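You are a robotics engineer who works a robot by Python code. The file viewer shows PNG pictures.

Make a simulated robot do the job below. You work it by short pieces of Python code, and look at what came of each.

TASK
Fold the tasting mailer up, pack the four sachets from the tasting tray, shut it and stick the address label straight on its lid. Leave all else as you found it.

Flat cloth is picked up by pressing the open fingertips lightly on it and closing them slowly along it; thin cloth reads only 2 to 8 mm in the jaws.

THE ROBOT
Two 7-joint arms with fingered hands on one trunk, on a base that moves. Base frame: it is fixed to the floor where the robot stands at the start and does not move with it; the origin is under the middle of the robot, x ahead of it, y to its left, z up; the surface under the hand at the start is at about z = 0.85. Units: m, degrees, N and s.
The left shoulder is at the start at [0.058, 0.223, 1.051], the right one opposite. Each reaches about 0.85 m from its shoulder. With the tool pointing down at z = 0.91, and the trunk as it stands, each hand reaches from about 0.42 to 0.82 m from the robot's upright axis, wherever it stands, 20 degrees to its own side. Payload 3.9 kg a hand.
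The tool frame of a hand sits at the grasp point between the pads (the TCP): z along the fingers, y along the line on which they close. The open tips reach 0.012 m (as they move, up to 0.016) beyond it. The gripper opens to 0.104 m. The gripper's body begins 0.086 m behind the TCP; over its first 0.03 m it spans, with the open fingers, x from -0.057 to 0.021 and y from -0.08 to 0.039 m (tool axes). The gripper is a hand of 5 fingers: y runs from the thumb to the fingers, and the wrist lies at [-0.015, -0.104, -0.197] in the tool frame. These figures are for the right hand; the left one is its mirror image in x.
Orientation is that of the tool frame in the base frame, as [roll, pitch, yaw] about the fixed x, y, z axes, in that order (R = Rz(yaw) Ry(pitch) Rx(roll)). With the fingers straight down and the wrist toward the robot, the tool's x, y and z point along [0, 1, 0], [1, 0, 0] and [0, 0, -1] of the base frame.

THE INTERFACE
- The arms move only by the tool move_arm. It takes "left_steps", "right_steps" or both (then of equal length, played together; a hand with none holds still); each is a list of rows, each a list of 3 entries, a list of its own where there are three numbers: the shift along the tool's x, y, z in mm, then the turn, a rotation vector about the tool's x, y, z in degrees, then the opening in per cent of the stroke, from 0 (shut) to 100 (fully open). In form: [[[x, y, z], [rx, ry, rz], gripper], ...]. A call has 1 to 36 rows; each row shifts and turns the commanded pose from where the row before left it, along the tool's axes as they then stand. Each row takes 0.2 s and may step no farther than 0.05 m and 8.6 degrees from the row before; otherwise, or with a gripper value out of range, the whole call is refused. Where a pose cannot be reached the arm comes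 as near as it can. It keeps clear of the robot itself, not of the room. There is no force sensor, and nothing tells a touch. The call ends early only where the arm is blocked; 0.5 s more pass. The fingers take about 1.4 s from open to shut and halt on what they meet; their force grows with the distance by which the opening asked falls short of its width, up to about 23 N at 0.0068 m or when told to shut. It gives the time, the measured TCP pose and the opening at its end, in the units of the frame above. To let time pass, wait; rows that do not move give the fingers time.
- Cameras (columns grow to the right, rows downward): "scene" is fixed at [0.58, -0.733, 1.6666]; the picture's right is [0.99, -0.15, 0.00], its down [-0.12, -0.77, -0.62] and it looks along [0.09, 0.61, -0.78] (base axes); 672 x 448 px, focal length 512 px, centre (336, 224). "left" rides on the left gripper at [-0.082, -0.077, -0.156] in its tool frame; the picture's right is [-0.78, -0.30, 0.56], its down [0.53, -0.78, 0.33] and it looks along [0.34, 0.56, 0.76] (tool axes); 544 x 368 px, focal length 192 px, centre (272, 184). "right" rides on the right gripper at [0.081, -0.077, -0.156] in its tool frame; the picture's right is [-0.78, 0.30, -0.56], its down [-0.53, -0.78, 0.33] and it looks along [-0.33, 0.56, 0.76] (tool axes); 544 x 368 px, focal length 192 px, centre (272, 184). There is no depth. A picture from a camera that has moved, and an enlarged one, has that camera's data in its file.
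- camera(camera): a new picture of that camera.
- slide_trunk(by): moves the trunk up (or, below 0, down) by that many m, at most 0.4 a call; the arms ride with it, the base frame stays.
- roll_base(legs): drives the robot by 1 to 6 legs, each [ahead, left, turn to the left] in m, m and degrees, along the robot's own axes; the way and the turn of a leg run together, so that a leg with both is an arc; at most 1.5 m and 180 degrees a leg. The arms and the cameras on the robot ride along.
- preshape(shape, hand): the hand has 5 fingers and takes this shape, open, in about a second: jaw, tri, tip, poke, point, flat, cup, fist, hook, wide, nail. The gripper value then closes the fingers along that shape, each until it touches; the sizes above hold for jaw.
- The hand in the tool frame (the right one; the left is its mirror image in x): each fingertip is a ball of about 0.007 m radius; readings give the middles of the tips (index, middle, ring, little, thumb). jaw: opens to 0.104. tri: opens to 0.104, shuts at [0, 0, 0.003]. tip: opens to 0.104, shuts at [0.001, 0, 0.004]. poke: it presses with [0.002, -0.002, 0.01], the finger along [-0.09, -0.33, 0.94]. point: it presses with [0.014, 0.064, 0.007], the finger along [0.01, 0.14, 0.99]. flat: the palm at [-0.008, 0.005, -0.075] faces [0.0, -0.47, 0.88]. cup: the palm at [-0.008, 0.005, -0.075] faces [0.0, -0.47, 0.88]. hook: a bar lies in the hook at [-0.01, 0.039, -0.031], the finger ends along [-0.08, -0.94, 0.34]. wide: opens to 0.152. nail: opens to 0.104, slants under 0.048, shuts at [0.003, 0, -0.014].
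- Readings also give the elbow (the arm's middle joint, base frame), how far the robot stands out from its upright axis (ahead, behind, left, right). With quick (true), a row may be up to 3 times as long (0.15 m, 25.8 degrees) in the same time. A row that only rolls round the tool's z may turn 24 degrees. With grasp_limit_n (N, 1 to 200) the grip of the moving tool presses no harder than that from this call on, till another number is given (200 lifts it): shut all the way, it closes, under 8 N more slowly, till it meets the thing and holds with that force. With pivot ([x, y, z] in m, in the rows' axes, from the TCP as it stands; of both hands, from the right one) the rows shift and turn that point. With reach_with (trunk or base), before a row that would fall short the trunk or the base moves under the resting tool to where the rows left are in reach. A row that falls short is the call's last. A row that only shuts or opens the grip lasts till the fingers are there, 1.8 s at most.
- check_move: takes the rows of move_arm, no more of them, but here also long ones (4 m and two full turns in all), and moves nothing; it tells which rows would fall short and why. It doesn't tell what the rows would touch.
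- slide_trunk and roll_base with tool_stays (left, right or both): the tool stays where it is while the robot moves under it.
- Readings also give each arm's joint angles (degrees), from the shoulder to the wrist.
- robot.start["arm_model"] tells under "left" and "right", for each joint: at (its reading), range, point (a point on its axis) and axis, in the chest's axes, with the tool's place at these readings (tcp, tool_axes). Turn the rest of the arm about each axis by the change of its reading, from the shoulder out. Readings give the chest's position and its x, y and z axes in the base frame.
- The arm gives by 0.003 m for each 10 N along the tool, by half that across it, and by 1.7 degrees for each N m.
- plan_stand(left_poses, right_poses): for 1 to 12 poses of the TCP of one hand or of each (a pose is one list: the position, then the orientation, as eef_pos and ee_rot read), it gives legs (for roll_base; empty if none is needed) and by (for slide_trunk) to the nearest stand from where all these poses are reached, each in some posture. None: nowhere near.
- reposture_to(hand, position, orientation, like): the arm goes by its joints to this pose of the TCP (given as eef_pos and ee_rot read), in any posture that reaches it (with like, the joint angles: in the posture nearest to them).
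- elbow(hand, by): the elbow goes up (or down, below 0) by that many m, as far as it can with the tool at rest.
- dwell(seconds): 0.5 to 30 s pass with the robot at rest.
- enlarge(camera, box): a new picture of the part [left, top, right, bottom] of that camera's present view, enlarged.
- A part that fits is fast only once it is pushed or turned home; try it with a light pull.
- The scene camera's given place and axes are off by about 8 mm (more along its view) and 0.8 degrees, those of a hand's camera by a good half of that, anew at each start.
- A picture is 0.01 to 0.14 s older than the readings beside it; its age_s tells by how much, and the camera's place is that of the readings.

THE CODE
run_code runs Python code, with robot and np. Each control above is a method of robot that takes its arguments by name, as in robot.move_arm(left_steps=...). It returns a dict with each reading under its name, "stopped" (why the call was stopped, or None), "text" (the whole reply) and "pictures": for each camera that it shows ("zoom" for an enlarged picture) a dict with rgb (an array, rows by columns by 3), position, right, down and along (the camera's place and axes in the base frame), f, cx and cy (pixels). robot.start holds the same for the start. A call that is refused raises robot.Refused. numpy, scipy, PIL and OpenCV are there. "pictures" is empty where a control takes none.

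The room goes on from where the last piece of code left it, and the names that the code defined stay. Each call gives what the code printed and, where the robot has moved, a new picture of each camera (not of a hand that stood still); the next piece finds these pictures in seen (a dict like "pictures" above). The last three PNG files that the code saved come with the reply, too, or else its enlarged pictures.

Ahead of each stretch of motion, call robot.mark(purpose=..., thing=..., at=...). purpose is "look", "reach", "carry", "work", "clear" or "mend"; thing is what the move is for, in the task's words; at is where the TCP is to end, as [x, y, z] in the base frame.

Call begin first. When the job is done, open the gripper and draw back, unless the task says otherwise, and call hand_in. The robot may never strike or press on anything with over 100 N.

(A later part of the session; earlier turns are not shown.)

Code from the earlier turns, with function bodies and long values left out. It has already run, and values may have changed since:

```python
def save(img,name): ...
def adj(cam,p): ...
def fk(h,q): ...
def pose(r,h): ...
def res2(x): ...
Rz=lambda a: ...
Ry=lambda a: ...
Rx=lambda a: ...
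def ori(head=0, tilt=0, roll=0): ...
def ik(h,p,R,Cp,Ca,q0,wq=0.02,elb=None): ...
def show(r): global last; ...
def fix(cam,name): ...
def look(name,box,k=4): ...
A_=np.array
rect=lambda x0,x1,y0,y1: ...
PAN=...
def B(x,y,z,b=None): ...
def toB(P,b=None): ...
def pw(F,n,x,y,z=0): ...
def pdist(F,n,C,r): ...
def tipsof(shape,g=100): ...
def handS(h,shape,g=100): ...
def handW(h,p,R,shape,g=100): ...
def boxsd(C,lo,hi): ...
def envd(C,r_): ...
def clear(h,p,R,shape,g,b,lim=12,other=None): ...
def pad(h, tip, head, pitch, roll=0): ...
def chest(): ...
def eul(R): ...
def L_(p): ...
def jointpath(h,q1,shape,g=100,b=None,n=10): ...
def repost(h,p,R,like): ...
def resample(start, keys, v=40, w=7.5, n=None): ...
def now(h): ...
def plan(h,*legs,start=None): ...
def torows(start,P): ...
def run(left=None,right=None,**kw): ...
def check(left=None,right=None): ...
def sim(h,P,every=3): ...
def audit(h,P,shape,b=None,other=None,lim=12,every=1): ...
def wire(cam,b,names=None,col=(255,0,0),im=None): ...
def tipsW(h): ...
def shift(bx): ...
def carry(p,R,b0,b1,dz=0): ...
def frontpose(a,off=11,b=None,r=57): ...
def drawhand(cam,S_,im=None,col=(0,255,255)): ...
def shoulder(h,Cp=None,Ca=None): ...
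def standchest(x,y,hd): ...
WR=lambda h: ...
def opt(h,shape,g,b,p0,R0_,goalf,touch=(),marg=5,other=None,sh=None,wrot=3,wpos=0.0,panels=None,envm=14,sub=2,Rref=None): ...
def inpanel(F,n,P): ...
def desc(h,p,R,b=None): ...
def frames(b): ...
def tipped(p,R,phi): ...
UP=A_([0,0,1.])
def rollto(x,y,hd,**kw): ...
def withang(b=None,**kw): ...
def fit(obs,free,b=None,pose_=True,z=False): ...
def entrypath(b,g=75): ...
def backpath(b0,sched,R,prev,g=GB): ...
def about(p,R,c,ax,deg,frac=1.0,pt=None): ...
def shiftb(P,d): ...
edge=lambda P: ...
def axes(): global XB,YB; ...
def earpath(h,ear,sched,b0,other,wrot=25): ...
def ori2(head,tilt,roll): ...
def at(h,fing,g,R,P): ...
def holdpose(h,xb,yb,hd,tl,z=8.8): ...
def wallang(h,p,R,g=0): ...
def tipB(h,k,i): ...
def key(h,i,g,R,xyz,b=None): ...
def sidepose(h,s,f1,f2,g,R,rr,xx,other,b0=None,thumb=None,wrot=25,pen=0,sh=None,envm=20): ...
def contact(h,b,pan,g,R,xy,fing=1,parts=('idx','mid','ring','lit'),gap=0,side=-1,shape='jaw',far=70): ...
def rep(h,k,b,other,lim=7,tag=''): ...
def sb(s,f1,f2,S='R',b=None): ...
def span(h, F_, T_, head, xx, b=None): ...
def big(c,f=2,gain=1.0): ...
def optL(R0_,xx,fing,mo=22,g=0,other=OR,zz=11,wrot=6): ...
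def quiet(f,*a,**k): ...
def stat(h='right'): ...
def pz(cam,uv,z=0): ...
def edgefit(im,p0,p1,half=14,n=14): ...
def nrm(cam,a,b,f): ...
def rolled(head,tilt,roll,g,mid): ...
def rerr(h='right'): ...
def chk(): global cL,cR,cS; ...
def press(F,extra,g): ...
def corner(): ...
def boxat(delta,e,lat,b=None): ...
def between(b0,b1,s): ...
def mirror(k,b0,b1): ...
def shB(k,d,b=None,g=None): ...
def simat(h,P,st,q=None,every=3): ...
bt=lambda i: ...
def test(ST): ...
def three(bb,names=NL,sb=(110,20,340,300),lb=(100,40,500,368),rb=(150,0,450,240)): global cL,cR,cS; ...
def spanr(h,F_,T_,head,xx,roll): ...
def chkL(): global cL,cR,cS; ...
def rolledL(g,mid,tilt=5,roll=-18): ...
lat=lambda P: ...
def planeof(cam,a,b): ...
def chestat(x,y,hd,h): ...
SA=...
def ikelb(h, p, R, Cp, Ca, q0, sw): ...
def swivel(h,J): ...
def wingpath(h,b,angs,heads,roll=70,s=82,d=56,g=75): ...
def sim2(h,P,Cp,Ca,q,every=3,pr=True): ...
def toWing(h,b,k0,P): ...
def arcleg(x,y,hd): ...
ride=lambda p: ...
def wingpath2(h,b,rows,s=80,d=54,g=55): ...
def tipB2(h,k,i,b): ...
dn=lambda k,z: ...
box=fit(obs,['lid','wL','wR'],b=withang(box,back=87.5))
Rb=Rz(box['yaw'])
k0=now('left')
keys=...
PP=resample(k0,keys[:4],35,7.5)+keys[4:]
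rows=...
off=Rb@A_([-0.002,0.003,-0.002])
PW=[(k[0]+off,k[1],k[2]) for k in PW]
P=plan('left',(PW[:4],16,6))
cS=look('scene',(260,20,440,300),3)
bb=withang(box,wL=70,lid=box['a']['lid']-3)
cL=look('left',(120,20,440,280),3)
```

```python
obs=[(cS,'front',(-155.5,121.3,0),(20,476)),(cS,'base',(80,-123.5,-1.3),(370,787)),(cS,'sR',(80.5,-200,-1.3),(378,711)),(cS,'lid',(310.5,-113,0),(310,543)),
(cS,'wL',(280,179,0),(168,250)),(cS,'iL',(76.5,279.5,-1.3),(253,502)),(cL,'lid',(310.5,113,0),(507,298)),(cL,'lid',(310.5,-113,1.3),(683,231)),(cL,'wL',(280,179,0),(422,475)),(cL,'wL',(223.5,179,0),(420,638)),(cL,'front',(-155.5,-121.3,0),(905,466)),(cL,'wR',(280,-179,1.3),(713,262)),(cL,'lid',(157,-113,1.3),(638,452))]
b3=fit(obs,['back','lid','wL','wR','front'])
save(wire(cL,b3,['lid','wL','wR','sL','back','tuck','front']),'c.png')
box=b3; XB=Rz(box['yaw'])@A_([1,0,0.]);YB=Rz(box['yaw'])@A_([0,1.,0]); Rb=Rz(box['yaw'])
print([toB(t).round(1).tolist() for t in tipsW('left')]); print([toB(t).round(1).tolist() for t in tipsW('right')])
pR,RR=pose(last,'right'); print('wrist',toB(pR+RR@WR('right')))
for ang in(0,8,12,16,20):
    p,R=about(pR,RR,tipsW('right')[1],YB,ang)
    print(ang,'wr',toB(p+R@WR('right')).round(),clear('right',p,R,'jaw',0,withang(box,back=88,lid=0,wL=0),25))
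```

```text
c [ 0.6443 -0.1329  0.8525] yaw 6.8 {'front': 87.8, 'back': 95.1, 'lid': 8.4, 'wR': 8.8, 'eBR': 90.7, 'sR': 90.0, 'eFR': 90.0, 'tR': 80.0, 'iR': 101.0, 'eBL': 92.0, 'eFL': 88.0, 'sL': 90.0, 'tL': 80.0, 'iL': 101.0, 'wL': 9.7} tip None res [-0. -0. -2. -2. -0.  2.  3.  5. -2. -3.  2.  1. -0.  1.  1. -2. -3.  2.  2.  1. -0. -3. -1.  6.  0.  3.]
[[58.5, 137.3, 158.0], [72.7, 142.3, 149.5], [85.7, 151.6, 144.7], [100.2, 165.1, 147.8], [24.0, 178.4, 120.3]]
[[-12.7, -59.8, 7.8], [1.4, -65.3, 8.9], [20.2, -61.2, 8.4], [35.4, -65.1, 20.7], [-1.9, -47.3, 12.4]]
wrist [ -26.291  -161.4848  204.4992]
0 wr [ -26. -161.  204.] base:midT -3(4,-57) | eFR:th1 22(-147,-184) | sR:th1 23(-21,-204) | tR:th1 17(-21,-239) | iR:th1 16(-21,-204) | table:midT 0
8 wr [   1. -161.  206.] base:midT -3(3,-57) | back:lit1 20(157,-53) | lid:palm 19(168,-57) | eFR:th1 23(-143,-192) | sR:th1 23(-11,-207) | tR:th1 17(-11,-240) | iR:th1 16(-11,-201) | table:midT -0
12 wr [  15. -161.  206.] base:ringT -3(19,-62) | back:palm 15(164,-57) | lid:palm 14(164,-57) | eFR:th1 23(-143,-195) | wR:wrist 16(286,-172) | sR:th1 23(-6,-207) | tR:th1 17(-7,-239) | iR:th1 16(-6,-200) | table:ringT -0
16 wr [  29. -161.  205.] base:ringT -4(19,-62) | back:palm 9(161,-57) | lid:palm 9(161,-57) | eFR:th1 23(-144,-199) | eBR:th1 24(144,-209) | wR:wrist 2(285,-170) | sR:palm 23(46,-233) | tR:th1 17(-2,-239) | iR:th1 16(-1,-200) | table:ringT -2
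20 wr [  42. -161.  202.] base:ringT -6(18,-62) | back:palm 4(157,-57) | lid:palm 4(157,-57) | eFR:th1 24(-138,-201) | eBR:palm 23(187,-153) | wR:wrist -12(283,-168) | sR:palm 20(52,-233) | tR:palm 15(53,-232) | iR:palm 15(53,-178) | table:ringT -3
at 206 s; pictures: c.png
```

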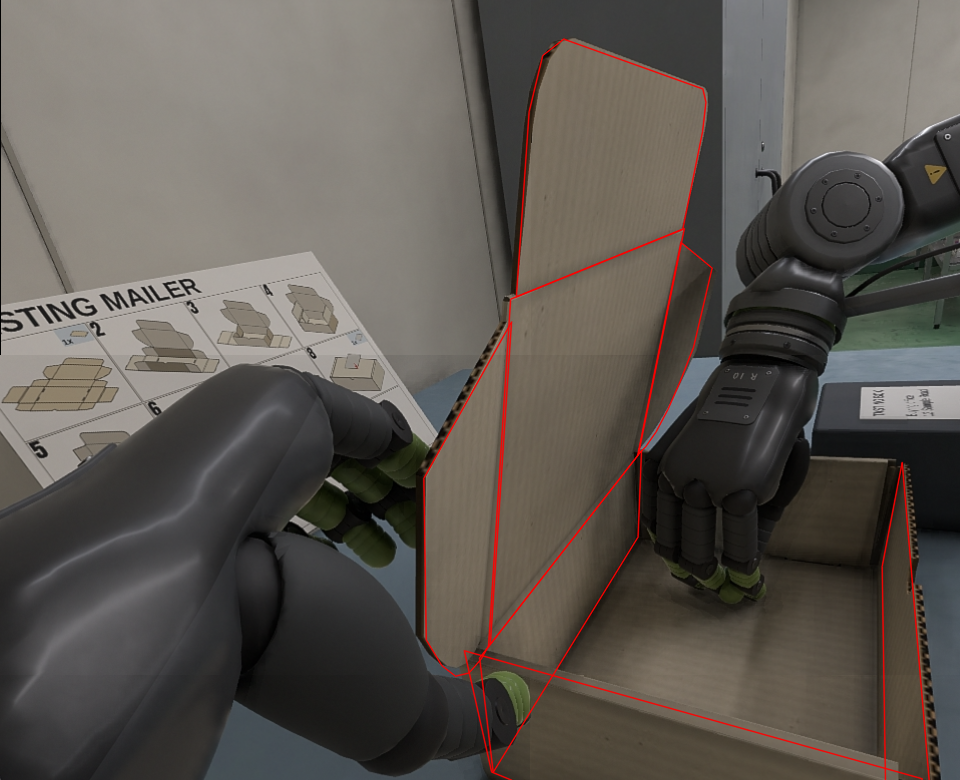

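```python
def wingpath3(h,b,rows,s=62,d=53,g=50):
    sg=1 if h=='left' else -1; pan='wL' if h=='left' else 'wR'; P=[];Bs=[]
    for a,hd,tl,rl,bk,ld in rows:
        bb=withang(b,**{pan:a},back=bk,lid=ld); R=ori(b['yaw']-sg*hd,tl,-sg*rl)
        P.append(contact(h,bb,pan,g,R,(157+s,sg*(111.5+d)),fing=0,far=40)); Bs.append(bb)
    return P,Bs
rows=[(0,58,35,32,93,0),(18,58,35,32,95,7),(45,60,36,30,95,7),(68,60,37,28,94,5),(90,58,38,26,91,1),(112,54,40,21,88,-2),(138,47,43,16,86,-5)]
PW,Bs=wingpath3('left',box,rows)
oth=handW('right',*pose(last,'right'),'jaw',0)
for rw,k,bb in zip(rows,PW,Bs):
    print(rw[0],'tips',[tipB('left',k,i).round().tolist() for i in(0,1,4)],clear('left',*k[:2],'jaw',k[2],bb,15,other=oth))
off=Rb@A_([0.001,0.001,-0.002]); PW=[(k[0]+off,k[1],k[2]) for k in PW]
k0=now('left')
P=[(k0[0]+Rb@A_([0.016,0.004,-0.003]),k0[1],50),(PW[0][0]+Rb@A_([0.004,-0.008,0.004]),PW[0][1],50),(PW[0][0]+Rb@A_([0.004,0,0]),PW[0][1],50)]
P+=resample(P[-1],PW[1:3],14,6)
kR=dn(now('right'),4.5)
print([tipB('left',k,0).round().tolist() for k in P])
robot.mark(purpose='work',thing='mailer lid left wing',at=L_(PW[-1][0]))
r=run(left=P,right=[dn(now('right'),2),kR])
cS=look('scene',(260,20,440,300),3); bb=Bs[2]; save(wire(cS,bb,['base','lid','tuck','wL','wR']),'b.png')
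cL=look('left',(120,20,440,280),3); save(wire(cL,bb,['lid','wL','sL']),'c.png')
print([toB(t).round(1).tolist() for t in tipsW('left')])
```

```text
0 tips [[82.0, 164.0, 137.0], [96.0, 171.0, 128.0], [45.0, 201.0, 105.0]] wL:idxT -0(219,164)
18 tips [[53.0, 165.0, 133.0], [67.0, 171.0, 125.0], [16.0, 201.0, 102.0]] wL:idxT -0(219,164)
45 tips [[31.0, 155.0, 129.0], [45.0, 161.0, 120.0], [-5.0, 193.0, 96.0]] wL:idxT -0(219,164)
68 tips [[21.0, 139.0, 129.0], [35.0, 146.0, 121.0], [-14.0, 177.0, 95.0]] wL:idxT -0(219,164)
90 tips [[25.0, 120.0, 135.0], [39.0, 127.0, 128.0], [-10.0, 157.0, 100.0]] wL:idxT -0(219,164)
112 tips [[36.0, 100.0, 140.0], [50.0, 108.0, 134.0], [2.0, 134.0, 103.0]] wL:idxT -0(219,164)
138 tips [[52.0, 80.0, 143.0], [65.0, 90.0, 139.0], [17.0, 111.0, 102.0]] lid:litT 10(224,124) | wL:midT -0(217,148)
[[75.0, 142.0, 152.0], [87.0, 158.0, 139.0], [87.0, 166.0, 135.0], [76.0, 166.0, 134.0], [65.0, 166.0, 132.0], [53.0, 165.0, 131.0], [43.0, 161.0, 129.0], [32.0, 156.0, 127.0]]
t 207.8 stopped None
left [0.6375, 0.0452, 0.9657] [144.2, 30.1, 37.2] w 0.0521 jaw q [24.5, 47.3, -12.7, 85.5, -66.4, 57.0, 144.8] elb [0.2661, 0.2773, 0.9991]
right [0.6435, -0.1886, 0.8614] [179.6, -0.1, 168.1] w 0.0 jaw q [76.4, 15.6, -90.6, 62.9, -74.1, 50.3, 133.7] elb [0.4075, -0.4907, 1.115]
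left err mm [-2.5 -0.2  3.1] deg [0.1 0.2 0.3] tips [[-6.2, 33.4, 3.5], [10.9, 33.0, 4.6], [27.1, 32.9, 0.6], [42.4, 35.5, -12.1], [0.5, -33.5, 2.7]]
right err mm [-1.5  3.  14.8] deg [0.4 0.  0.2] tips [[4.1, -5.3, -0.7], [-11.0, -5.0, -0.9], [-28.0, 2.8, 0.7], [-43.1, 6.1, -12.7], [-2.1, 11.0, -4.2]]
[[31.8, 154.1, 130.8], [44.2, 161.0, 121.2], [56.5, 171.0, 115.8], [70.3, 185.2, 118.4], [-7.5, 194.5, 94.1]]
at 208 s; pictures: scene, left, b.png, c.png
```

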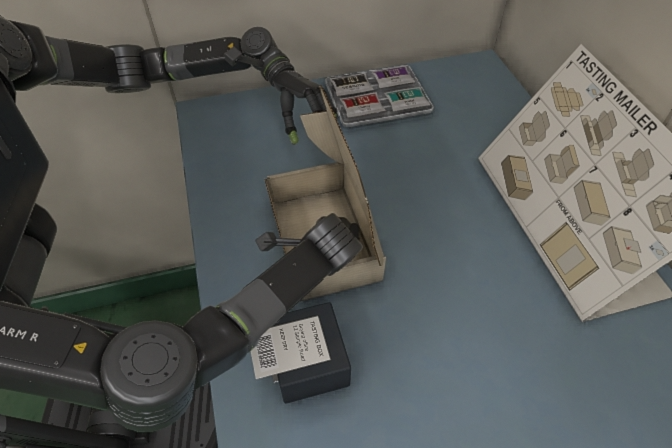

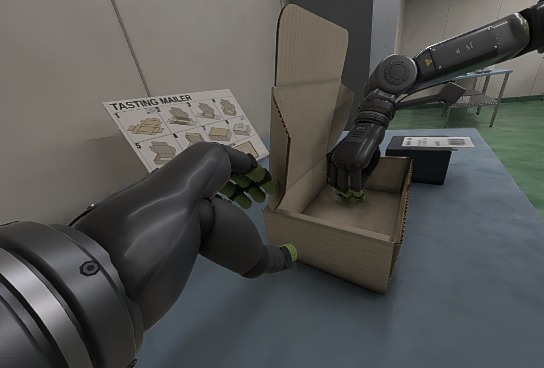

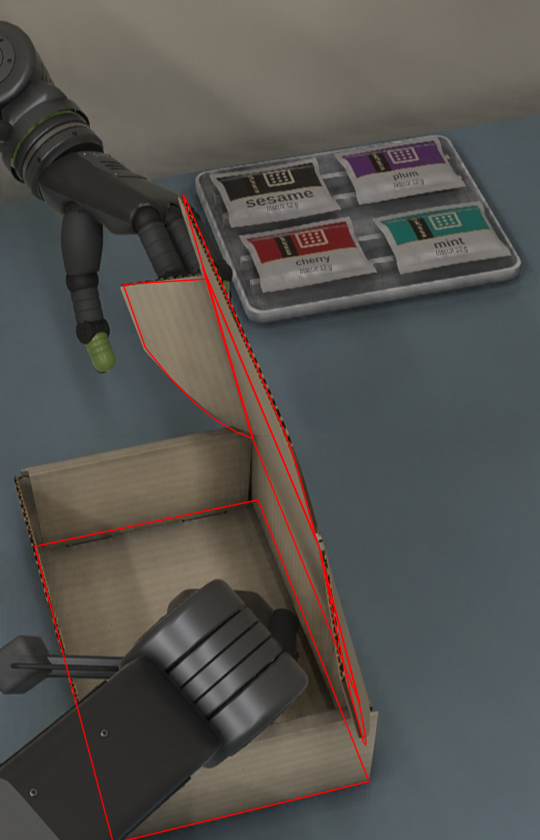

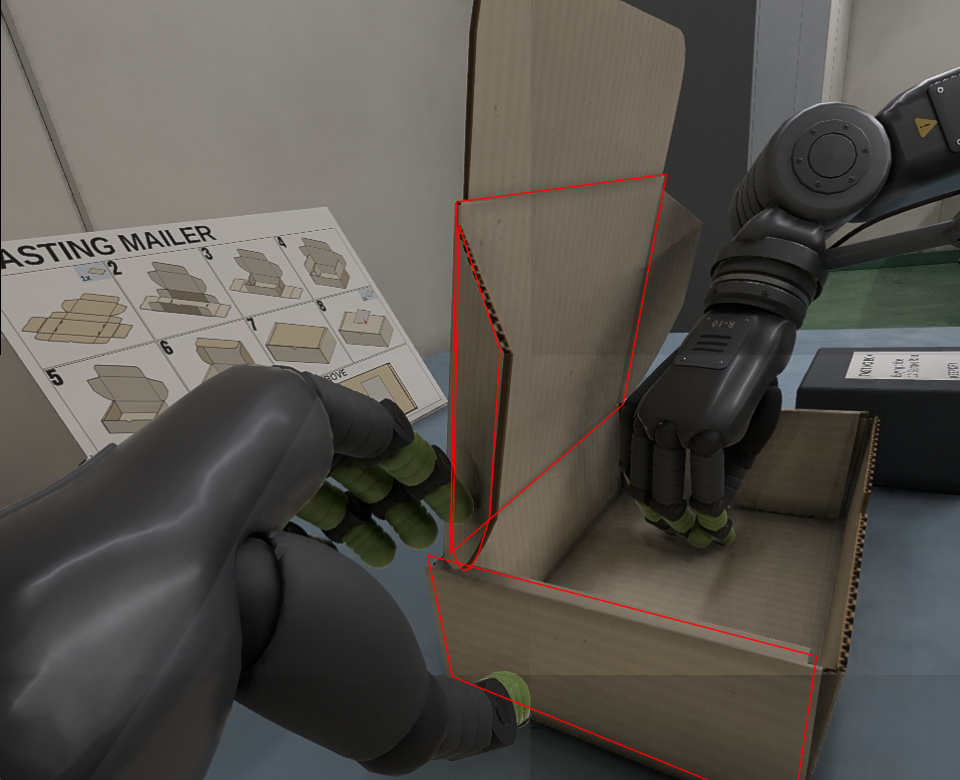

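```python
PW2=[(k[0]+UP*z,k[1],k[2]) for k,z in zip(PW[3:],(0.001,0.002,0.002,0.002))]
P=plan('left',(PW2[:3],14,6)); Cp,Ca=chest()
sim2('left',P+resample(P[-1],PW2[3:],14,6),Cp,Ca,A_(last['left_joint angles']),1)
robot.mark(purpose='work',thing='mailer lid left wing',at=L_(PW2[-1][0]))
r=run(left=P)
cS=look('scene',(260,20,440,300),3); bb=Bs[5]; save(wire(cS,bb,['base','lid','tuck','wL','wR']),'b.png')
cL=look('left',(120,0,440,260),3); save(wire(cL,bb,['lid','wL','sL']),'c.png')
print([toB(t).round(1).tolist() for t in tipsW('left')])
```

```text
0 [ 24.  46. -13.  88. -68.  55. 145.] 0.0 elb [0.27 0.28 0.99] lat 0.29 sw -39 d 0.48
  1 [ 23.  46. -14.  90. -70.  52. 146.] 0.0 elb [0.26 0.28 0.99] lat 0.29 sw -39 d 0.47
  2 [ 23.  46. -15.  93. -73.  48. 148.] 0.0 elb [0.26 0.28 0.99] lat 0.29 sw -39 d 0.46
  3 [ 23.  45. -16.  95. -77.  44. 150.] 0.0 elb [0.26 0.27 0.99] lat 0.28 sw -39 d 0.45
  4 [ 23.  45. -17.  97. -82.  39. 153.] 0.0 elb [0.26 0.27 0.99] lat 0.28 sw -39 d 0.45
  5 [ 22.  44. -19. 100. -90.  34. 158.] 0.0 elb [0.26 0.27 0.98] lat 0.28 sw -39 d 0.44
  6 [  22.   41.  -19.  102. -102.   30.  166.] 0.0 elb [0.26 0.26 0.97] lat 0.27 sw -41 d 0.43
t 209.3 stopped None
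left [0.6479, -0.0124, 0.9769] [139.7, 21.0, 42.8] w 0.0517 jaw q [21.7, 45.4, -16.5, 99.0, -81.6, 38.5, 153.2] elb [0.2587, 0.2696, 0.9877]
right [0.6452, -0.1898, 0.8603] [179.6, 0.2, 168.0] w 0.0 jaw q [76.2, 15.4, -90.6, 62.4, -74.2, 50.1, 133.4] elb [0.4058, -0.4866, 1.1179]
left err mm [-4.  -1.9  2.4] deg [-0.2 -0.2  0.1] tips [[-6.2, 33.4, 3.5], [10.9, 33.0, 4.6], [27.1, 32.9, 0.6], [42.4, 35.5, -12.1], [0.5, -33.5, 2.7]]
[[35.0, 97.4, 144.3], [47.9, 106.2, 137.1], [59.4, 117.9, 134.1], [70.6, 133.7, 139.3], [-2.5, 133.8, 102.1]]
at 209 s; pictures: scene, left, b.png, c.png
```

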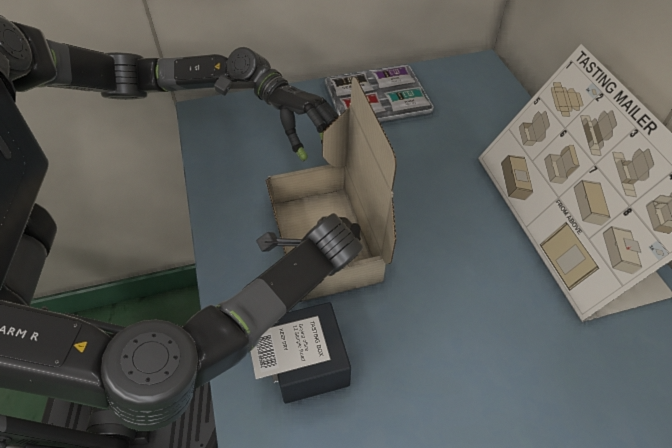

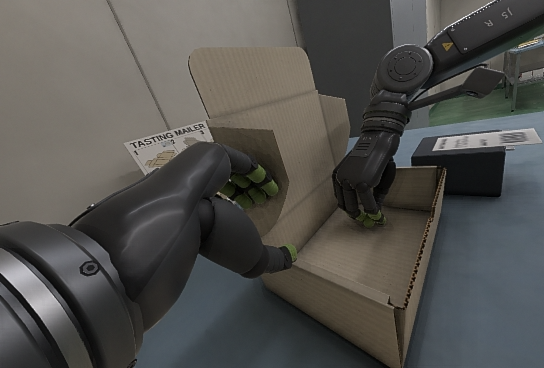

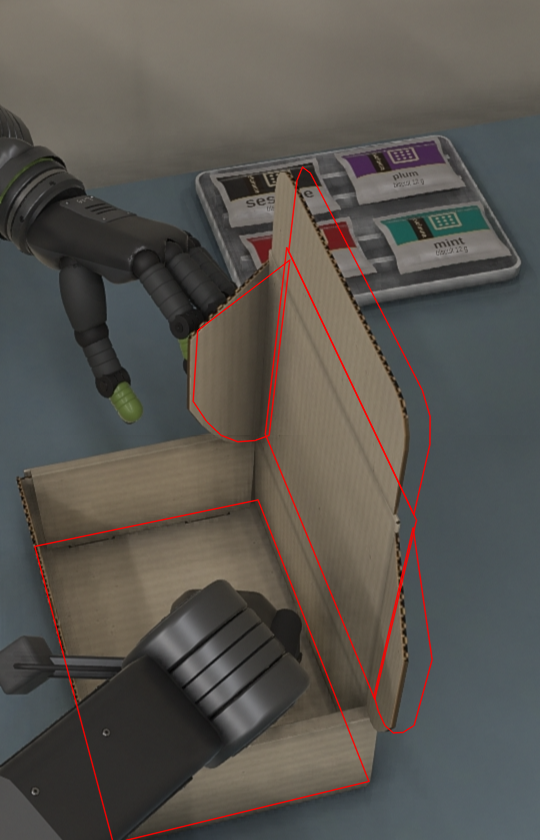

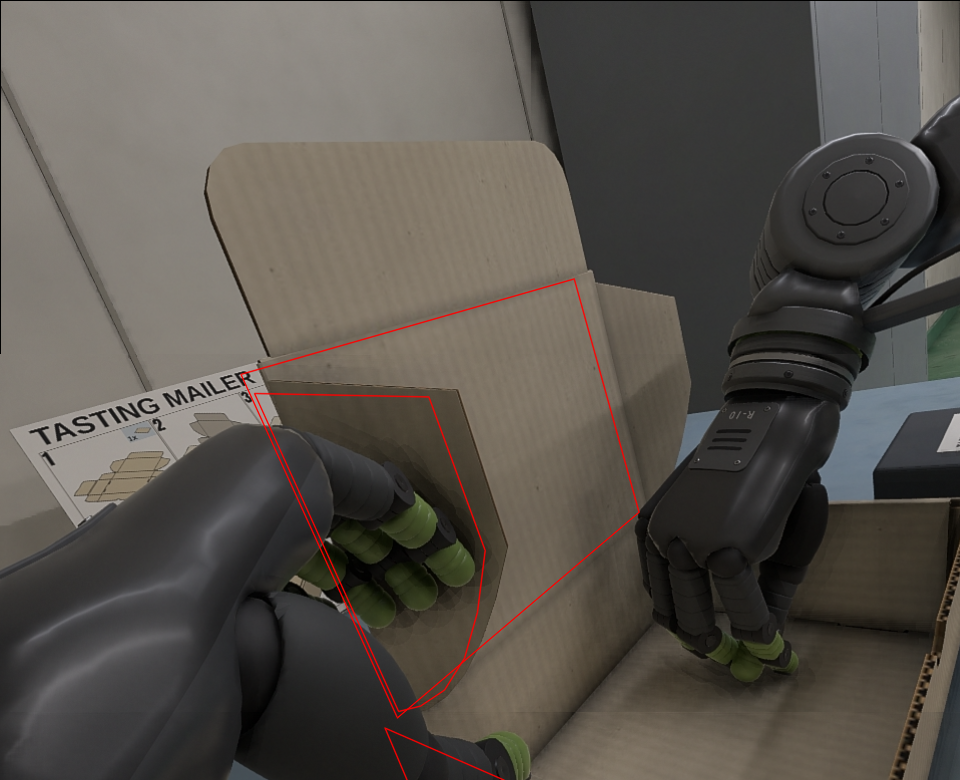

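```python
def mkbox(x,y,yaw,**a):
    b=withang(box,**{**dict(back=88,lid=-2,wL=88,wR=88),**a}); b['c']=A_([x,y,0.8525]); b['yaw']=yaw; return b
def pickpose(nm,roll=0,tilt=0):
    R=ori(5.8,tilt,roll); return SA[nm]-R@A_([0.003,0,0.0035]),R
def packkeys(nm,b,yy,zz,roll=0):
    p,R=pickpose(nm,roll); Y=b['yaw']
    return [(p,R,90),(p+UP*0.045,R,90),(B(-25,235,112,b),ori(Y+22,3,0),90),(B(-68,160,114,b),ori(Y+20,3,0),90),(B(-68,70,112,b),ori(Y+10,3,0),90),(B(-8,yy,104,b),ori(Y,0,0),90),(B(-2,yy,70,b),ori(Y,0,0),90),(B(-2,yy,zz,b),ori(Y,0,0),90)]
def packsim(st,b,sw0,pr=False):
    C,A=chestat(*st); seq=[('cherry',-42,12,8),('sesame',32,12,15),('mint',-42,26,12),('plum',32,26,18)]
    K=[packkeys(n,b,y,z,rl) for n,y,z,rl in seq]
    q=ikelb('left',K[0][1][0],K[0][1][1],C,A,A_([30,50,10,85,30,-80,0.]),sw0)[0]; Q=[];E=[];D=[];ER=[]
    for i,k in enumerate(K):
        P=resample(k[0],k[1:],45,8)
        if i<3: P+=resample(k[-1],k[-2:0:-1][:-1]+[K[i+1][1],K[i+1][0]],45,8)
        for p,R,g in P:
            q,e,J=ik('left',p,R,C,A,q); Q.append(q); E.append(J[3]); D.append(np.linalg.norm(J[5]-J[1])); ER.append(e)
            if pr: print(i,toB(p,b).round(),q.round(),round(e,1),J[3].round(2),round(swivel('left',J)))
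    Q=A_(Q);E=A_(E)
    print(st,b['c'][:2],b['yaw'],sw0,'sh',shoulder('left',C,A)[:2].round(3),'lat max %.3f zmin %.3f d %.3f-%.3f err %.1f'%(lat(E).max(),E[:,2].min(),min(D),max(D),max(ER)),'\n   ',Q.min(0).round(),Q.max(0).round())
    return K
for st in[(0.112,-0.095,-42,1.2),(0.112,-0.075,-36,1.2)]:
    for b in[mkbox(0.70,-0.12,-14),mkbox(0.72,-0.11,-18)]:
        K=packsim(st,b,-58)
audit('left',resample(K[1][0],K[1][1:],20,8),'jaw',b,lim=14,every=2)
```

```text
(0.112, -0.095, -42, 1.2) [ 0.7  -0.12] -14 -58 sh [0.27  0.062] lat max 0.256 zmin 0.912 d 0.281-0.580 err 0.0 
    [ -10.   22.   -4.   54.    4. -113.   -5.] [ 26.  58.  57. 135.  23. -62.  34.]
(0.112, -0.095, -42, 1.2) [ 0.72 -0.11] -18 -58 sh [0.27  0.062] lat max 0.255 zmin 0.913 d 0.303-0.580 err 0.0 
    [ -10.   22.   -1.   54.    8. -109.   -7.] [ 26.  57.  57. 130.  23. -62.  29.]
(0.112, -0.075, -36, 1.2) [ 0.7  -0.12] -14 -58 sh [0.253 0.098] lat max 0.283 zmin 0.912 d 0.307-0.584 err 0.0 
    [  -1.   15.  -12.   52.   -0. -113.   -5.] [ 36.  52.  42. 129.  20. -63.  34.]
(0.112, -0.075, -36, 1.2) [ 0.72 -0.11] -18 -58 sh [0.253 0.098] lat max 0.282 zmin 0.920 d 0.328-0.584 err 0.0 
    [  -1.   17.  -10.   52.    5. -108.   -4.] [ 36.  52.  42. 125.  20. -63.  29.]
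28 back:mid1 14(155,43) | lid:mid1 14(154,43)
29 base:midT 1(51,43) | back:mid1 13(135,43) | table:midT 3
at 209 s; pictures: none, as the robot has not moved
```

```python
for st in[(0.112,-0.10,-44,1.2),(0.115,-0.11,-50,1.2),(0.115,-0.10,-50,1.24)]:
    for b in[mkbox(0.72,-0.12,-18)]:
        for sw in(-45,-36):
            K=packsim(st,b,sw)
```

```text
(0.112, -0.1, -44, 1.2) [ 0.72 -0.12] -18 -45 sh [0.276 0.052] lat max 0.276 zmin 0.929 d 0.298-0.580 err 0.0 
    [ -21.   31.   -8.   54.   13. -107.   -4.] [ 25.  60.  61. 131.  31. -61.  43.]
(0.112, -0.1, -44, 1.2) [ 0.72 -0.12] -18 -36 sh [0.276 0.052] lat max 0.293 zmin 0.939 d 0.298-0.580 err 0.0 
    [ -27.   35.  -14.   54.   16. -105.   -1.] [ 27.  62.  60. 131.  36. -60.  54.]
(0.115, -0.11, -50, 1.2) [ 0.72 -0.12] -18 -45 sh [0.294 0.024] lat max 0.259 zmin 0.935 d 0.276-0.576 err 0.0 
    [ -31.   35.    2.   56.   17. -106.   -6.] [ 13.  59.  73. 136.  33. -60.  45.]
(0.115, -0.11, -50, 1.2) [ 0.72 -0.12] -18 -36 sh [0.294 0.024] lat max 0.275 zmin 0.952 d 0.276-0.576 err 0.0 
    [ -37.   38.   -5.   56.   21. -103.   -3.] [ 12.  62.  73. 136.  38. -59.  56.]
(0.115, -0.1, -50, 1.24) [ 0.72 -0.12] -18 -45 sh [0.286 0.043] lat max 0.270 zmin 0.957 d 0.296-0.585 err 0.0 
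    [ -31.   29.    3.   51.   10. -100.   -4.] [ 10.  57.  67. 132.  29. -55.  39.]
(0.115, -0.1, -50, 1.24) [ 0.72 -0.12] -18 -36 sh [0.286 0.043] lat max 0.287 zmin 0.970 d 0.296-0.585 err 0.0 
    [-37.  33.  -3.  51.  13. -98.  -1.] [ 10.  59.  65. 132.  33. -54.  48.]
at 209 s; pictures: none, as the robot has not moved
```

```python
kend=(PW2[3][0]+Rb@A_([-0.001,0.003,0]),PW2[3][1],50)
back_=[(PW2[2][0]+Rb@A_([0,0.003,0]),PW2[2][1],50),(PW2[1][0]+Rb@A_([0.002,0.006,0.002]),PW2[1][1],45),(PW2[1][0]+Rb@A_([-0.004,0.028,0.012]),PW2[1][1],35)]
P=plan('left',([kend],12,6)); P+=[P[-1]]
robot.mark(purpose='work',thing='mailer lid left wing',at=L_(kend[0]))
r=run(left=P)
cL=look('left',(120,0,440,260),3); save(wire(cL,Bs[6],['lid','wL','sL']),'c.png')
cS=look('scene',(260,20,440,300),3); save(wire(cS,Bs[6],['base','lid','tuck','wL','wR']),'b.png')
```

```text
t 210.3 stopped None
left [0.6637, -0.0282, 0.978] [136.6, 16.1, 49.8] w 0.0517 jaw q [21.0, 44.4, -20.3, 103.8, -101.0, 27.0, 167.1] elb [0.2577, 0.2655, 0.9822]
right [0.6474, -0.1905, 0.861] [179.6, 0.5, 168.0] w 0.0 jaw q [76.2, 15.4, -90.7, 62.5, -74.4, 49.9, 133.3] elb [0.4058, -0.4866, 1.1179]
left err mm [-4.8 -1.4  2.1] deg [-0.3 -0.2  0.1] tips [[-6.2, 33.4, 3.5], [11.0, 31.8, 3.8], [27.1, 32.9, 0.6], [42.4, 35.5, -12.1], [0.5, -33.5, 2.7]]
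at 210 s; pictures: scene, left, c.png, b.png
```

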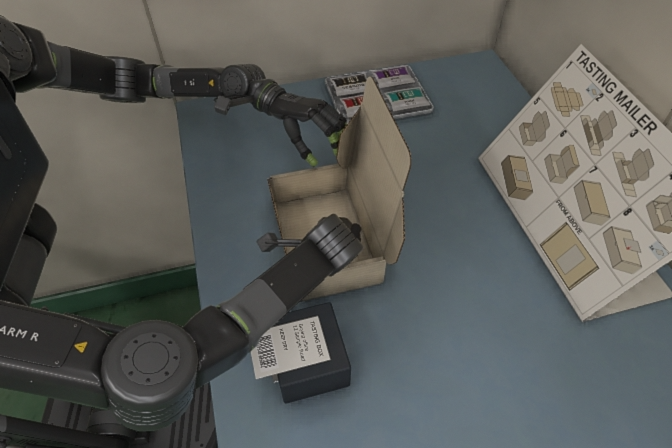

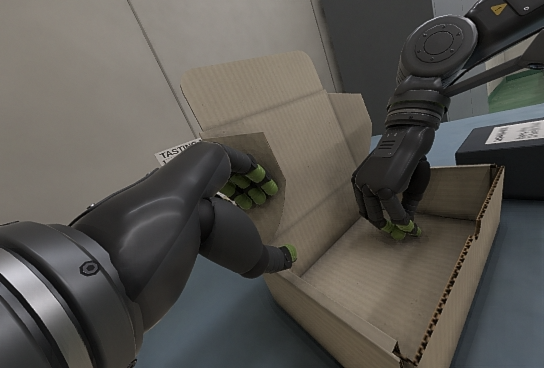

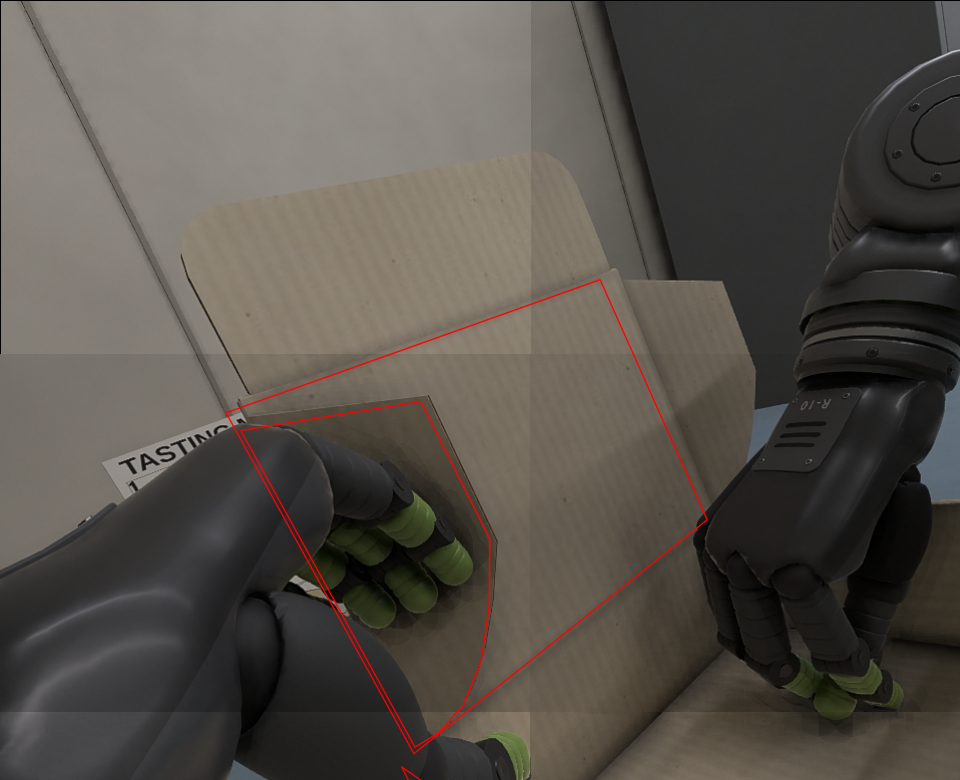

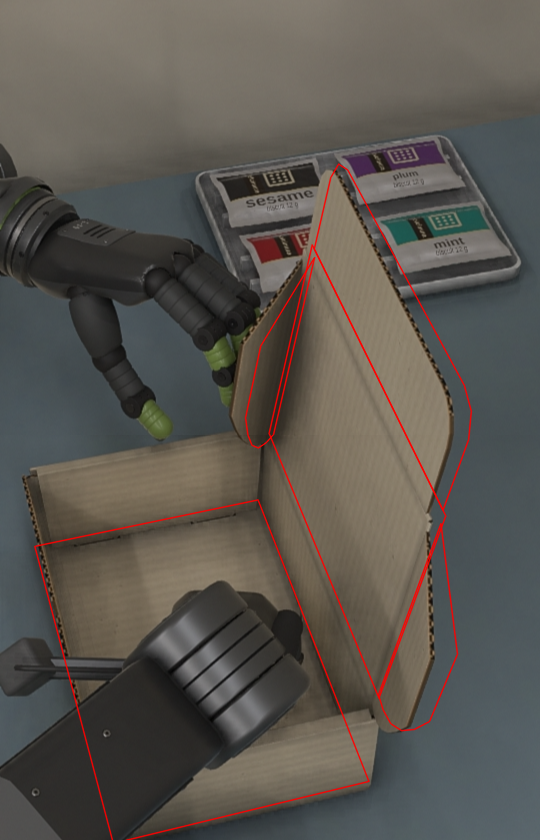

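```python
obs=[(cS,'front',(-155.5,121.3,0),(25,478)),(cS,'base',(80,-123.5,-1.3),(370,786)),(cS,'sR',(80.5,-200,-1.3),(378,711)),(cS,'lid',(310.5,-113,0),(430,524)),
(cS,'wL',(280,179,0),(243,342)),(cS,'wL',(223.5,179,0),(230,420)),(cS,'iL',(76.5,279.5,-1.3),(256,503)),(cL,'lid',(310.5,113,0),(240,401)),(cL,'lid',(310.5,-113,1.3),(615,271)),(cL,'wL',(280,179,0),(430,398)),(cL,'wL',(223.5,179,0),(497,540)),(cL,'wR',(280,-179,1.3),(722,282)),(cL,'lid',(157,-113,1.3),(709,514))]
b3=fit(obs,['back','lid','wL','wR'],b=Bs[6])
Cp,Ca=chest()
qa=sim2('left',resample(now('left'),back_),Cp,Ca,A_(last['left_joint angles']),5)
for hd,xyz in[(-25,(-55,60,135)),(-10,(-70,90,150))]:
    R=ori2(hd,12,0); qb,e,J,d=ikelb('left',B(*xyz),R,Cp,Ca,A_([30,40,-20,100,30,-90,30.]),-42); print(qb.round(),e,J[3].round(2),d)
    for s in np.linspace(0,1,11):
        p,R_,J=fk('left',qa+(qb-qa)*s); p=Cp+Ca@p; R_=Ca@R_; print('  ',toB(p).round(),round(lat(p),2),(Cp+Ca@J[3]).round(2),clear('left',p,R_,'jaw',10,withang(b3,wL=88),25,other=oth))
```

```text
c [ 0.6459 -0.1344  0.8525] yaw 6.3 {'front': 87.8, 'back': 87.8, 'lid': -4.2, 'wR': 14.9, 'eBR': 90.7, 'sR': 90.0, 'eFR': 90.0, 'tR': 80.0, 'iR': 101.0, 'eBL': 92.0, 'eFL': 88.0, 'sL': 90.0, 'tL': 80.0, 'iL': 101.0, 'wL': 133.2} tip None res [-1. -2. -1.  2.  2.  5.  3. -3. -2.  5.  1. -1.  3.  2. -5.  4. -0. -0.  2.  1.  3.  5.  0.  1.  3.  4.]
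  0 [ 21.  44. -16.  99. -86.  37. 155.] 0.0 elb [0.26 0.27 0.98] lat 0.28 sw -40 d 0.44
  2 [ 20.  48.  -9.  94. -71.  52. 148.] 0.0 elb [0.25 0.28 0.99] lat 0.30 sw -39 d 0.46
[ 41.  34. -39. 127.  27. -89.  40.] 0.00011498467596709734 [0.35 0.21 1.  ] 0.3205104940528592
Traceback (most recent call last):
  File "code190", line 9, in <module>
    p,R_,J=fk('left',qa+(qb-qa)*s); p=Cp+Ca@p; R_=Ca@R_; print('  ',toB(p).round(),round(lat(p),2),(Cp+Ca@J[3]).round(2),clear('left',p,R_,'jaw',10,withang(b3,wL=88),25,other=oth))
                                                                                   ~~~~~^^^^^^^^^^
TypeError: type numpy.ndarray doesn't define __round__ method
at 210 s; pictures: none, as the robot has not moved
```

```python
box=withang(b3,wL=88,back=89,lid=-1); XB=Rz(box['yaw'])@A_([1,0,0.]);YB=Rz(box['yaw'])@A_([0,1.,0]); Rb=Rz(box['yaw'])
back_=[(PW2[2][0]+Rb@A_([0,0.003,0.003]),PW2[2][1],50),(PW2[1][0]+Rb@A_([0.003,0.010,0.012]),PW2[2][1],40),(PW2[1][0]+Rb@A_([-0.005,0.018,0.04]),ori2(-48,52,-10),20)]
Pb=resample(now('left'),back_,25,7); audit('left',Pb,'jaw',box,lim=15)
qa=sim2('left',Pb,Cp,Ca,A_(last['left_joint angles']),1)
def jp(h,qa,qb,b,g=0,other=None,n=10):
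    for s in np.linspace(0,1,n+1):
        p,R_,J=fk(h,qa+(qb-qa)*s); p=Cp+Ca@p; R_=Ca@R_; print('  ',toB(p).round(),'lat %.2f'%lat(p),(Cp+Ca@J[3]).round(2),clear(h,p,R_,'jaw',g,b,25,other=other))
for hd,tl,xyz in[(-25,12,(-55,60,135)),(-20,35,(-45,80,175))]:
    R=ori2(hd,tl,0); qb,e,J,d=ikelb('left',B(*xyz),R,Cp,Ca,A_([30,40,-20,100,30,-90,30.]),-42); print(qb.round(),round(e,1),J[3].round(2),d)
    jp('left',qa,qb,box,10,oth)
```

```text
0 lid:ring2 11(231,125) | wL:idx2 -10(254,157)
1 wL:idxT -8(224,165)
2 wL:idxT 14(224,175)
  0 [ 22.  44. -17. 100. -88.  35. 157.] 0.0 elb [0.26 0.27 0.98] lat 0.28 sw -39 d 0.44
  1 [ 21.  45. -14.  98. -81.  41. 152.] 0.0 elb [0.26 0.27 0.99] lat 0.29 sw -39 d 0.44
  2 [ 18.  47. -11.  99. -78.  42. 150.] 0.0 elb [0.25 0.28 0.99] lat 0.30 sw -38 d 0.44
  3 [ 14.  47.  -8. 103. -79.  37. 148.] 0.0 elb [0.23 0.28 0.98] lat 0.30 sw -38 d 0.42
  4 [ 10.  46.  -5. 107. -81.  32. 146.] 0.0 elb [0.22 0.28 0.98] lat 0.30 sw -39 d 0.41
  5 [  6.  44.  -2. 110. -82.  28. 142.] 0.0 elb [0.2  0.28 0.97] lat 0.30 sw -41 d 0.40
[ 41.  34. -39. 126.  27. -88.  40.] 0.0 [0.35 0.21 1.  ] 0.323012749257071
   [  3. 162. 158.] lat -0.00 [0.2  0.28 0.97] 
   [ 15. 143. 215.] lat -0.02 [0.22 0.27 0.97] wL:idxT 21(301,185)
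   [ 28. 136. 261.] lat -0.03 [0.23 0.27 0.96] 
   [ 41. 137. 291.] lat -0.03 [0.25 0.26 0.96] 
   [ 55. 138. 301.] lat -0.03 [0.26 0.25 0.97] 
   [ 65. 134. 294.] lat -0.03 [0.28 0.25 0.97] 
   [ 68. 123. 272.] lat -0.04 [0.29 0.24 0.97] tuck:idxT 10(361,117)
   [ 59. 104. 239.] lat -0.06 [0.3  0.23 0.98] lid:midT 13(322,114) | tuck:midT 10(322,114) | wL:thT 16(315,145)
   [ 34.  84. 202.] lat -0.08 [0.32 0.23 0.98] wL:ringT -8(288,150)
   [ -5.  67. 166.] lat -0.10 [0.33 0.22 0.99] wL:lit2 -8(282,179)
   [-55.  60. 135.] lat -0.10 [0.35 0.21 1.  ] 
[ 29.  39. -35. 136.   4. -73.  46.] 0.0 [0.29 0.24 0.97] 0.2750455925581935
   [  3. 162. 158.] lat -0.00 [0.2  0.28 0.97] 
   [  7. 141. 206.] lat -0.02 [0.21 0.27 0.97] wL:idxT 17(291,193)
   [ 11. 130. 247.] lat -0.03 [0.22 0.27 0.97] 
   [ 15. 125. 278.] lat -0.04 [0.23 0.27 0.97] 
   [ 19. 124. 295.] lat -0.04 [0.24 0.26 0.97] 
   [ 23. 123. 299.] lat -0.04 [0.25 0.26 0.97] 
   [ 25. 120. 290.] lat -0.04 [0.26 0.25 0.97] 
   [ 21. 112. 270.] lat -0.05 [0.27 0.25 0.97] 
   [  9. 101. 242.] lat -0.06 [0.28 0.25 0.97] 
   [-13.  89. 209.] lat -0.07 [0.28 0.24 0.97] wL:ringT 14(292,197)
   [-45.  80. 175.] lat -0.08 [0.29 0.24 0.97]
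at 210 s; pictures: none, as the robot has not moved
```

```python
k0=now('left'); W0=k0[0]+k0[1]@WR('left'); print(toB(W0).round(),last['stands out'],lat(last['left_elbow']))
for dw,R in[((-0.035,0.0,0.0),ori2(-33,46,-12)),((-0.03,-0.01,0.0),ori2(-30,48,-10)),((-0.04,-0.015,0.005),ori2(-28,50,-8))]:
    W=W0+Rb@A_(dw); k=(W-R@WR('left'),R,35)
    print(dw,[tipB('left',k,i).round().tolist() for i in range(5)],clear('left',*k[:2],'jaw',35,box,25))
    qa=sim2('left',resample(k0,[k],15,4),Cp,Ca,A_(last['left_joint angles']),2)
```

```text
[-86. 281. 190.] [0.603, 0.358, 0.528, 0.357] 0.27722115417498333
(-0.035, 0.0, 0.0) [[56.0, 129.0, 146.0], [67.0, 142.0, 144.0], [74.0, 158.0, 143.0], [75.0, 178.0, 150.0], [29.0, 146.0, 116.0]] lid:idxT 24(228,129) | wL:idxT 7(228,141)
  0 [  18.   40.  -15.  105. -109.   30.  170.] 0.0 elb [0.25 0.25 0.96] lat 0.27 sw -44 d 0.42
  2 [  13.   28.   -2.  109. -123.   38.  170.] 0.0 elb [0.23 0.2  0.92] lat 0.22 sw -59 d 0.40
  3 [  11.   24.    2.  110. -128.   39.  170.] 0.0 elb [0.23 0.18 0.91] lat 0.20 sw -65 d 0.39
(-0.03, -0.01, 0.0) [[72.0, 130.0, 153.0], [82.0, 144.0, 151.0], [88.0, 160.0, 151.0], [87.0, 181.0, 158.0], [45.0, 146.0, 122.0]] lid:idxT 13(235,130) | wL:idxT 9(235,126)
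  0 [  19.   41.  -16.  104. -109.   29.  170.] 0.0 elb [0.25 0.25 0.96] lat 0.27 sw -43 d 0.42
  2 [  14.   29.   -4.  107. -123.   36.  170.] 0.0 elb [0.24 0.2  0.92] lat 0.22 sw -59 d 0.41
  4 [  13.   21.    2.  109. -134.   38.  170.] 0.0 elb [0.23 0.16 0.9 ] lat 0.18 sw -68 d 0.40
(-0.04, -0.015, 0.005) [[69.0, 133.0, 165.0], [78.0, 148.0, 164.0], [84.0, 164.0, 164.0], [82.0, 184.0, 172.0], [43.0, 149.0, 133.0]] lid:idxT 18(247,133) | wL:idxT 12(247,129)
  0 [  19.   41.  -16.  105. -109.   29.  170.] 0.0 elb [0.25 0.25 0.97] lat 0.27 sw -43 d 0.42
  2 [  14.   29.   -4.  108. -123.   36.  170.] 0.0 elb [0.24 0.2  0.93] lat 0.22 sw -58 d 0.40
  4 [  13.   22.    2.  111. -133.   38.  170.] 0.0 elb [0.23 0.17 0.91] lat 0.18 sw -67 d 0.39
  5 [  12.   18.    4.  112. -138.   38.  170.] 0.0 elb [0.23 0.15 0.9 ] lat 0.17 sw -71 d 0.39
at 210 s; pictures: none, as the robot has not moved
```

```python
k1=(PW2[2][0]+Rb@A_([0,0.002,0.003]),PW2[2][1],50)
k2=(PW2[1][0]+Rb@A_([0.002,0.016,0.020]),ori2(-52,44,-16),25)
robot.mark(purpose='clear',thing='mailer lid left wing',at=L_(k2[0]))
r=quiet(run,left=plan('left',([k1],25,7)))
r=robot.elbow(hand='left',by=-0.028); show(r)
r=run(left=plan('left',([k2],25,7))); print(lat(r['left_elbow']),r['stands out'])
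cL=look('left',(120,0,440,260),3); save(wire(cL,box,['lid','wL','sL']),'c.png')
cS=look('scene',(260,20,440,300),3); save(wire(cS,box,['base','lid','tuck','wL','wR']),'b.png')
```

```text
t 211.8 stopped None
left [0.6488, -0.0109, 0.9781] [139.7, 20.9, 42.4] w 0.052 jaw q [20.3, 40.1, -9.8, 98.6, -86.4, 45.2, 153.8] elb [0.2603, 0.2485, 0.9674]
right [0.6474, -0.1906, 0.861] [179.6, 0.5, 168.0] w 0.0 jaw q [76.3, 15.5, -90.7, 62.6, -74.4, 49.9, 133.4] elb [0.4058, -0.4866, 1.1179]
t 212.7 stopped None
left [0.6372, 0.0243, 0.9915] [136.0, 16.0, 44.3] w 0.029 jaw q [13.2, 42.0, -2.2, 102.9, -83.8, 43.1, 148.0] elb [0.2294, 0.2651, 0.9701]
right [0.6474, -0.1905, 0.861] [179.6, 0.5, 168.0] w 0.0 jaw q [76.2, 15.4, -90.7, 62.5, -74.4, 49.9, 133.3] elb [0.4058, -0.4866, 1.1179]
left err mm [-1.3 -1.2  1.5] deg [-0.  0.  0.] tips [[-5.9, 20.9, 3.9], [10.5, 21.5, 4.2], [25.9, 21.1, -0.5], [43.0, 23.0, -11.9], [0.6, -19.5, 3.5]]
0.2800027981447227 [0.603, 0.358, 0.515, 0.357]
at 213 s; pictures: scene, left, c.png, b.png
```

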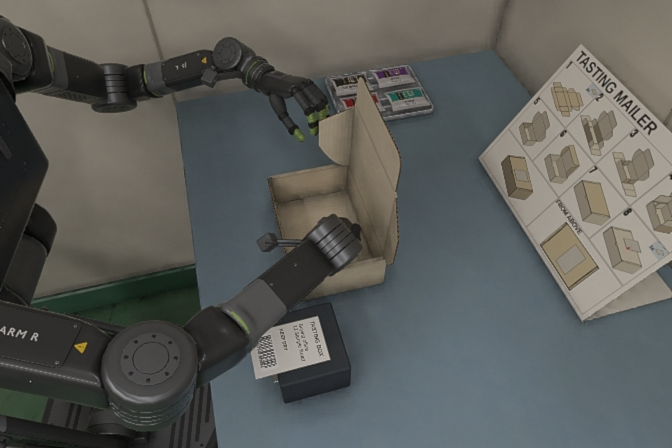

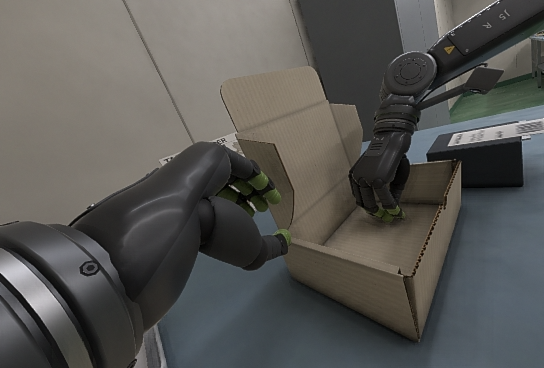

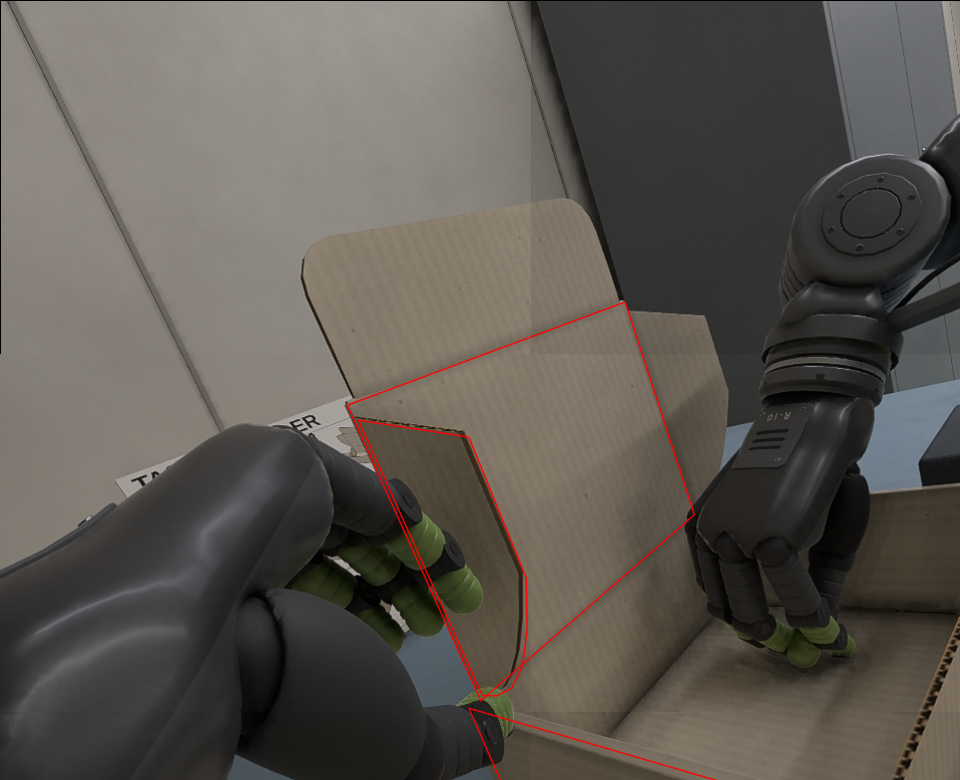

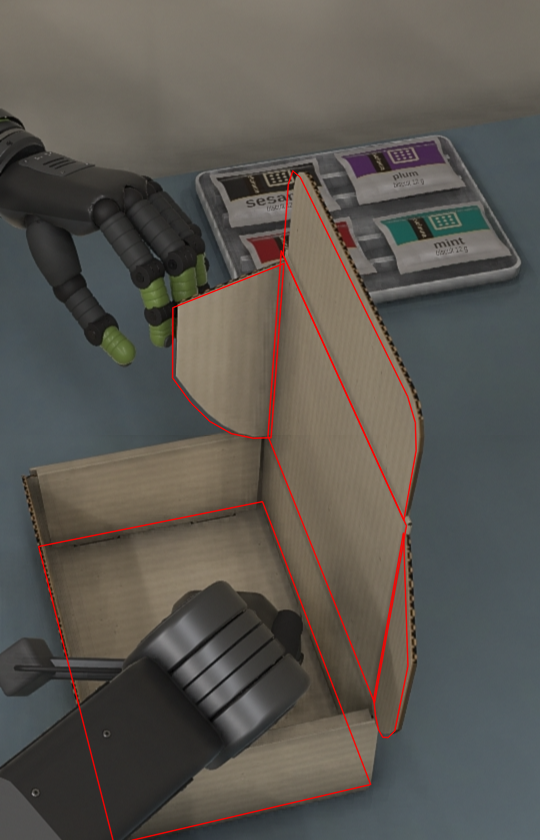

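```python
box=withang(box,wL=86.5); Cp,Ca=chest(); qa=A_(last['left_joint angles']); oth=handW('right',*pose(last,'right'),'jaw',0)
def minclear(h,p,R,g,b,other=None):
    C,r_,n=handW(h,p,R,'jaw',g); F=frames(b); m=min(pdist(F,k,C,r_)[0].min() for k in PAN)
    if other is not None: m=min(m,(np.linalg.norm(C[:,None]-other[0][None],axis=-1)-r_[:,None]-other[1][None]).min()*1000)
    return m
for hd,tl,rl,xyz in[(-30,30,0,(-60,90,170)),(-35,30,0,(-55,110,180)),(-30,20,0,(-75,90,160)),(-45,30,0,(-50,80,170)),(-45,25,-10,(-50,70,160)),(-55,30,0,(-45,70,160))]:
    R=ori2(hd,tl,rl); qb,e,J,d=ikelb('left',B(*xyz),R,Cp,Ca,A_([30,40,-20,100,30,-90,30.]),-42)
    m=[]
    for s in np.linspace(0,1,21):
        p,R_,J_=fk('left',qa+(qb-qa)*s); m.append(round(minclear('left',Cp+Ca@p,Ca@R_,25,box,oth)))
    print(hd,tl,rl,xyz,qb.round(),round(e,1),J[3].round(2),round(d,3),m)
```

```text
-30 30 0 (-60, 90, 170) [ 25.  42. -25. 136.  23. -68.  34.] 0.0 [0.27 0.26 0.98] 0.275 [23, 10, 7, 15, 30, 47, 52, 58, 64, 64, 63, 61, 57, 51, 46, 46, 33, 28, 16, 23, 40]
-35 30 0 (-55, 110, 180) [ 22.  45. -16. 134.  36. -63.  24.] 0.0 [0.26 0.27 0.99] 0.285 [23, 13, 12, 22, 38, 55, 62, 69, 71, 72, 72, 70, 68, 63, 56, 52, 42, 30, 23, 22, 35]
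-30 20 0 (-75, 90, 160) [ 32.  41. -28. 135.  30. -80.  34.] 0.0 [0.3  0.25 0.99] 0.279 [23, 9, 13, 20, 41, 47, 55, 60, 60, 60, 57, 53, 50, 43, 36, 37, 28, 20, 11, 27, 46]
-45 30 0 (-50, 80, 170) [ 25.  44. -20. 128.  46. -57.  13.] 0.0 [0.28 0.26 0.99] 0.315 [23, 12, 9, 19, 33, 50, 55, 59, 61, 59, 56, 53, 48, 40, 33, 31, 19, 9, 4, 5, 24]
-45 25 -10 (-50, 70, 160) [ 29.  43. -22. 123.  54. -60.  17.] 0.0 [0.29 0.26 0.99] 0.338 [23, 12, 10, 19, 34, 47, 51, 55, 53, 51, 48, 43, 38, 27, 17, 17, 4, -2, -2, -6, 17]
-55 30 0 (-45, 70, 160) [ 27.  43. -20. 121.  61. -53.  -3.] 0.0 [0.28 0.26 0.99] 0.347 [23, 12, 9, 20, 32, 48, 51, 54, 53, 51, 48, 45, 36, 26, 19, 14, -2, -4, -1, 1, 26]
at 213 s; pictures: none, as the robot has not moved
```

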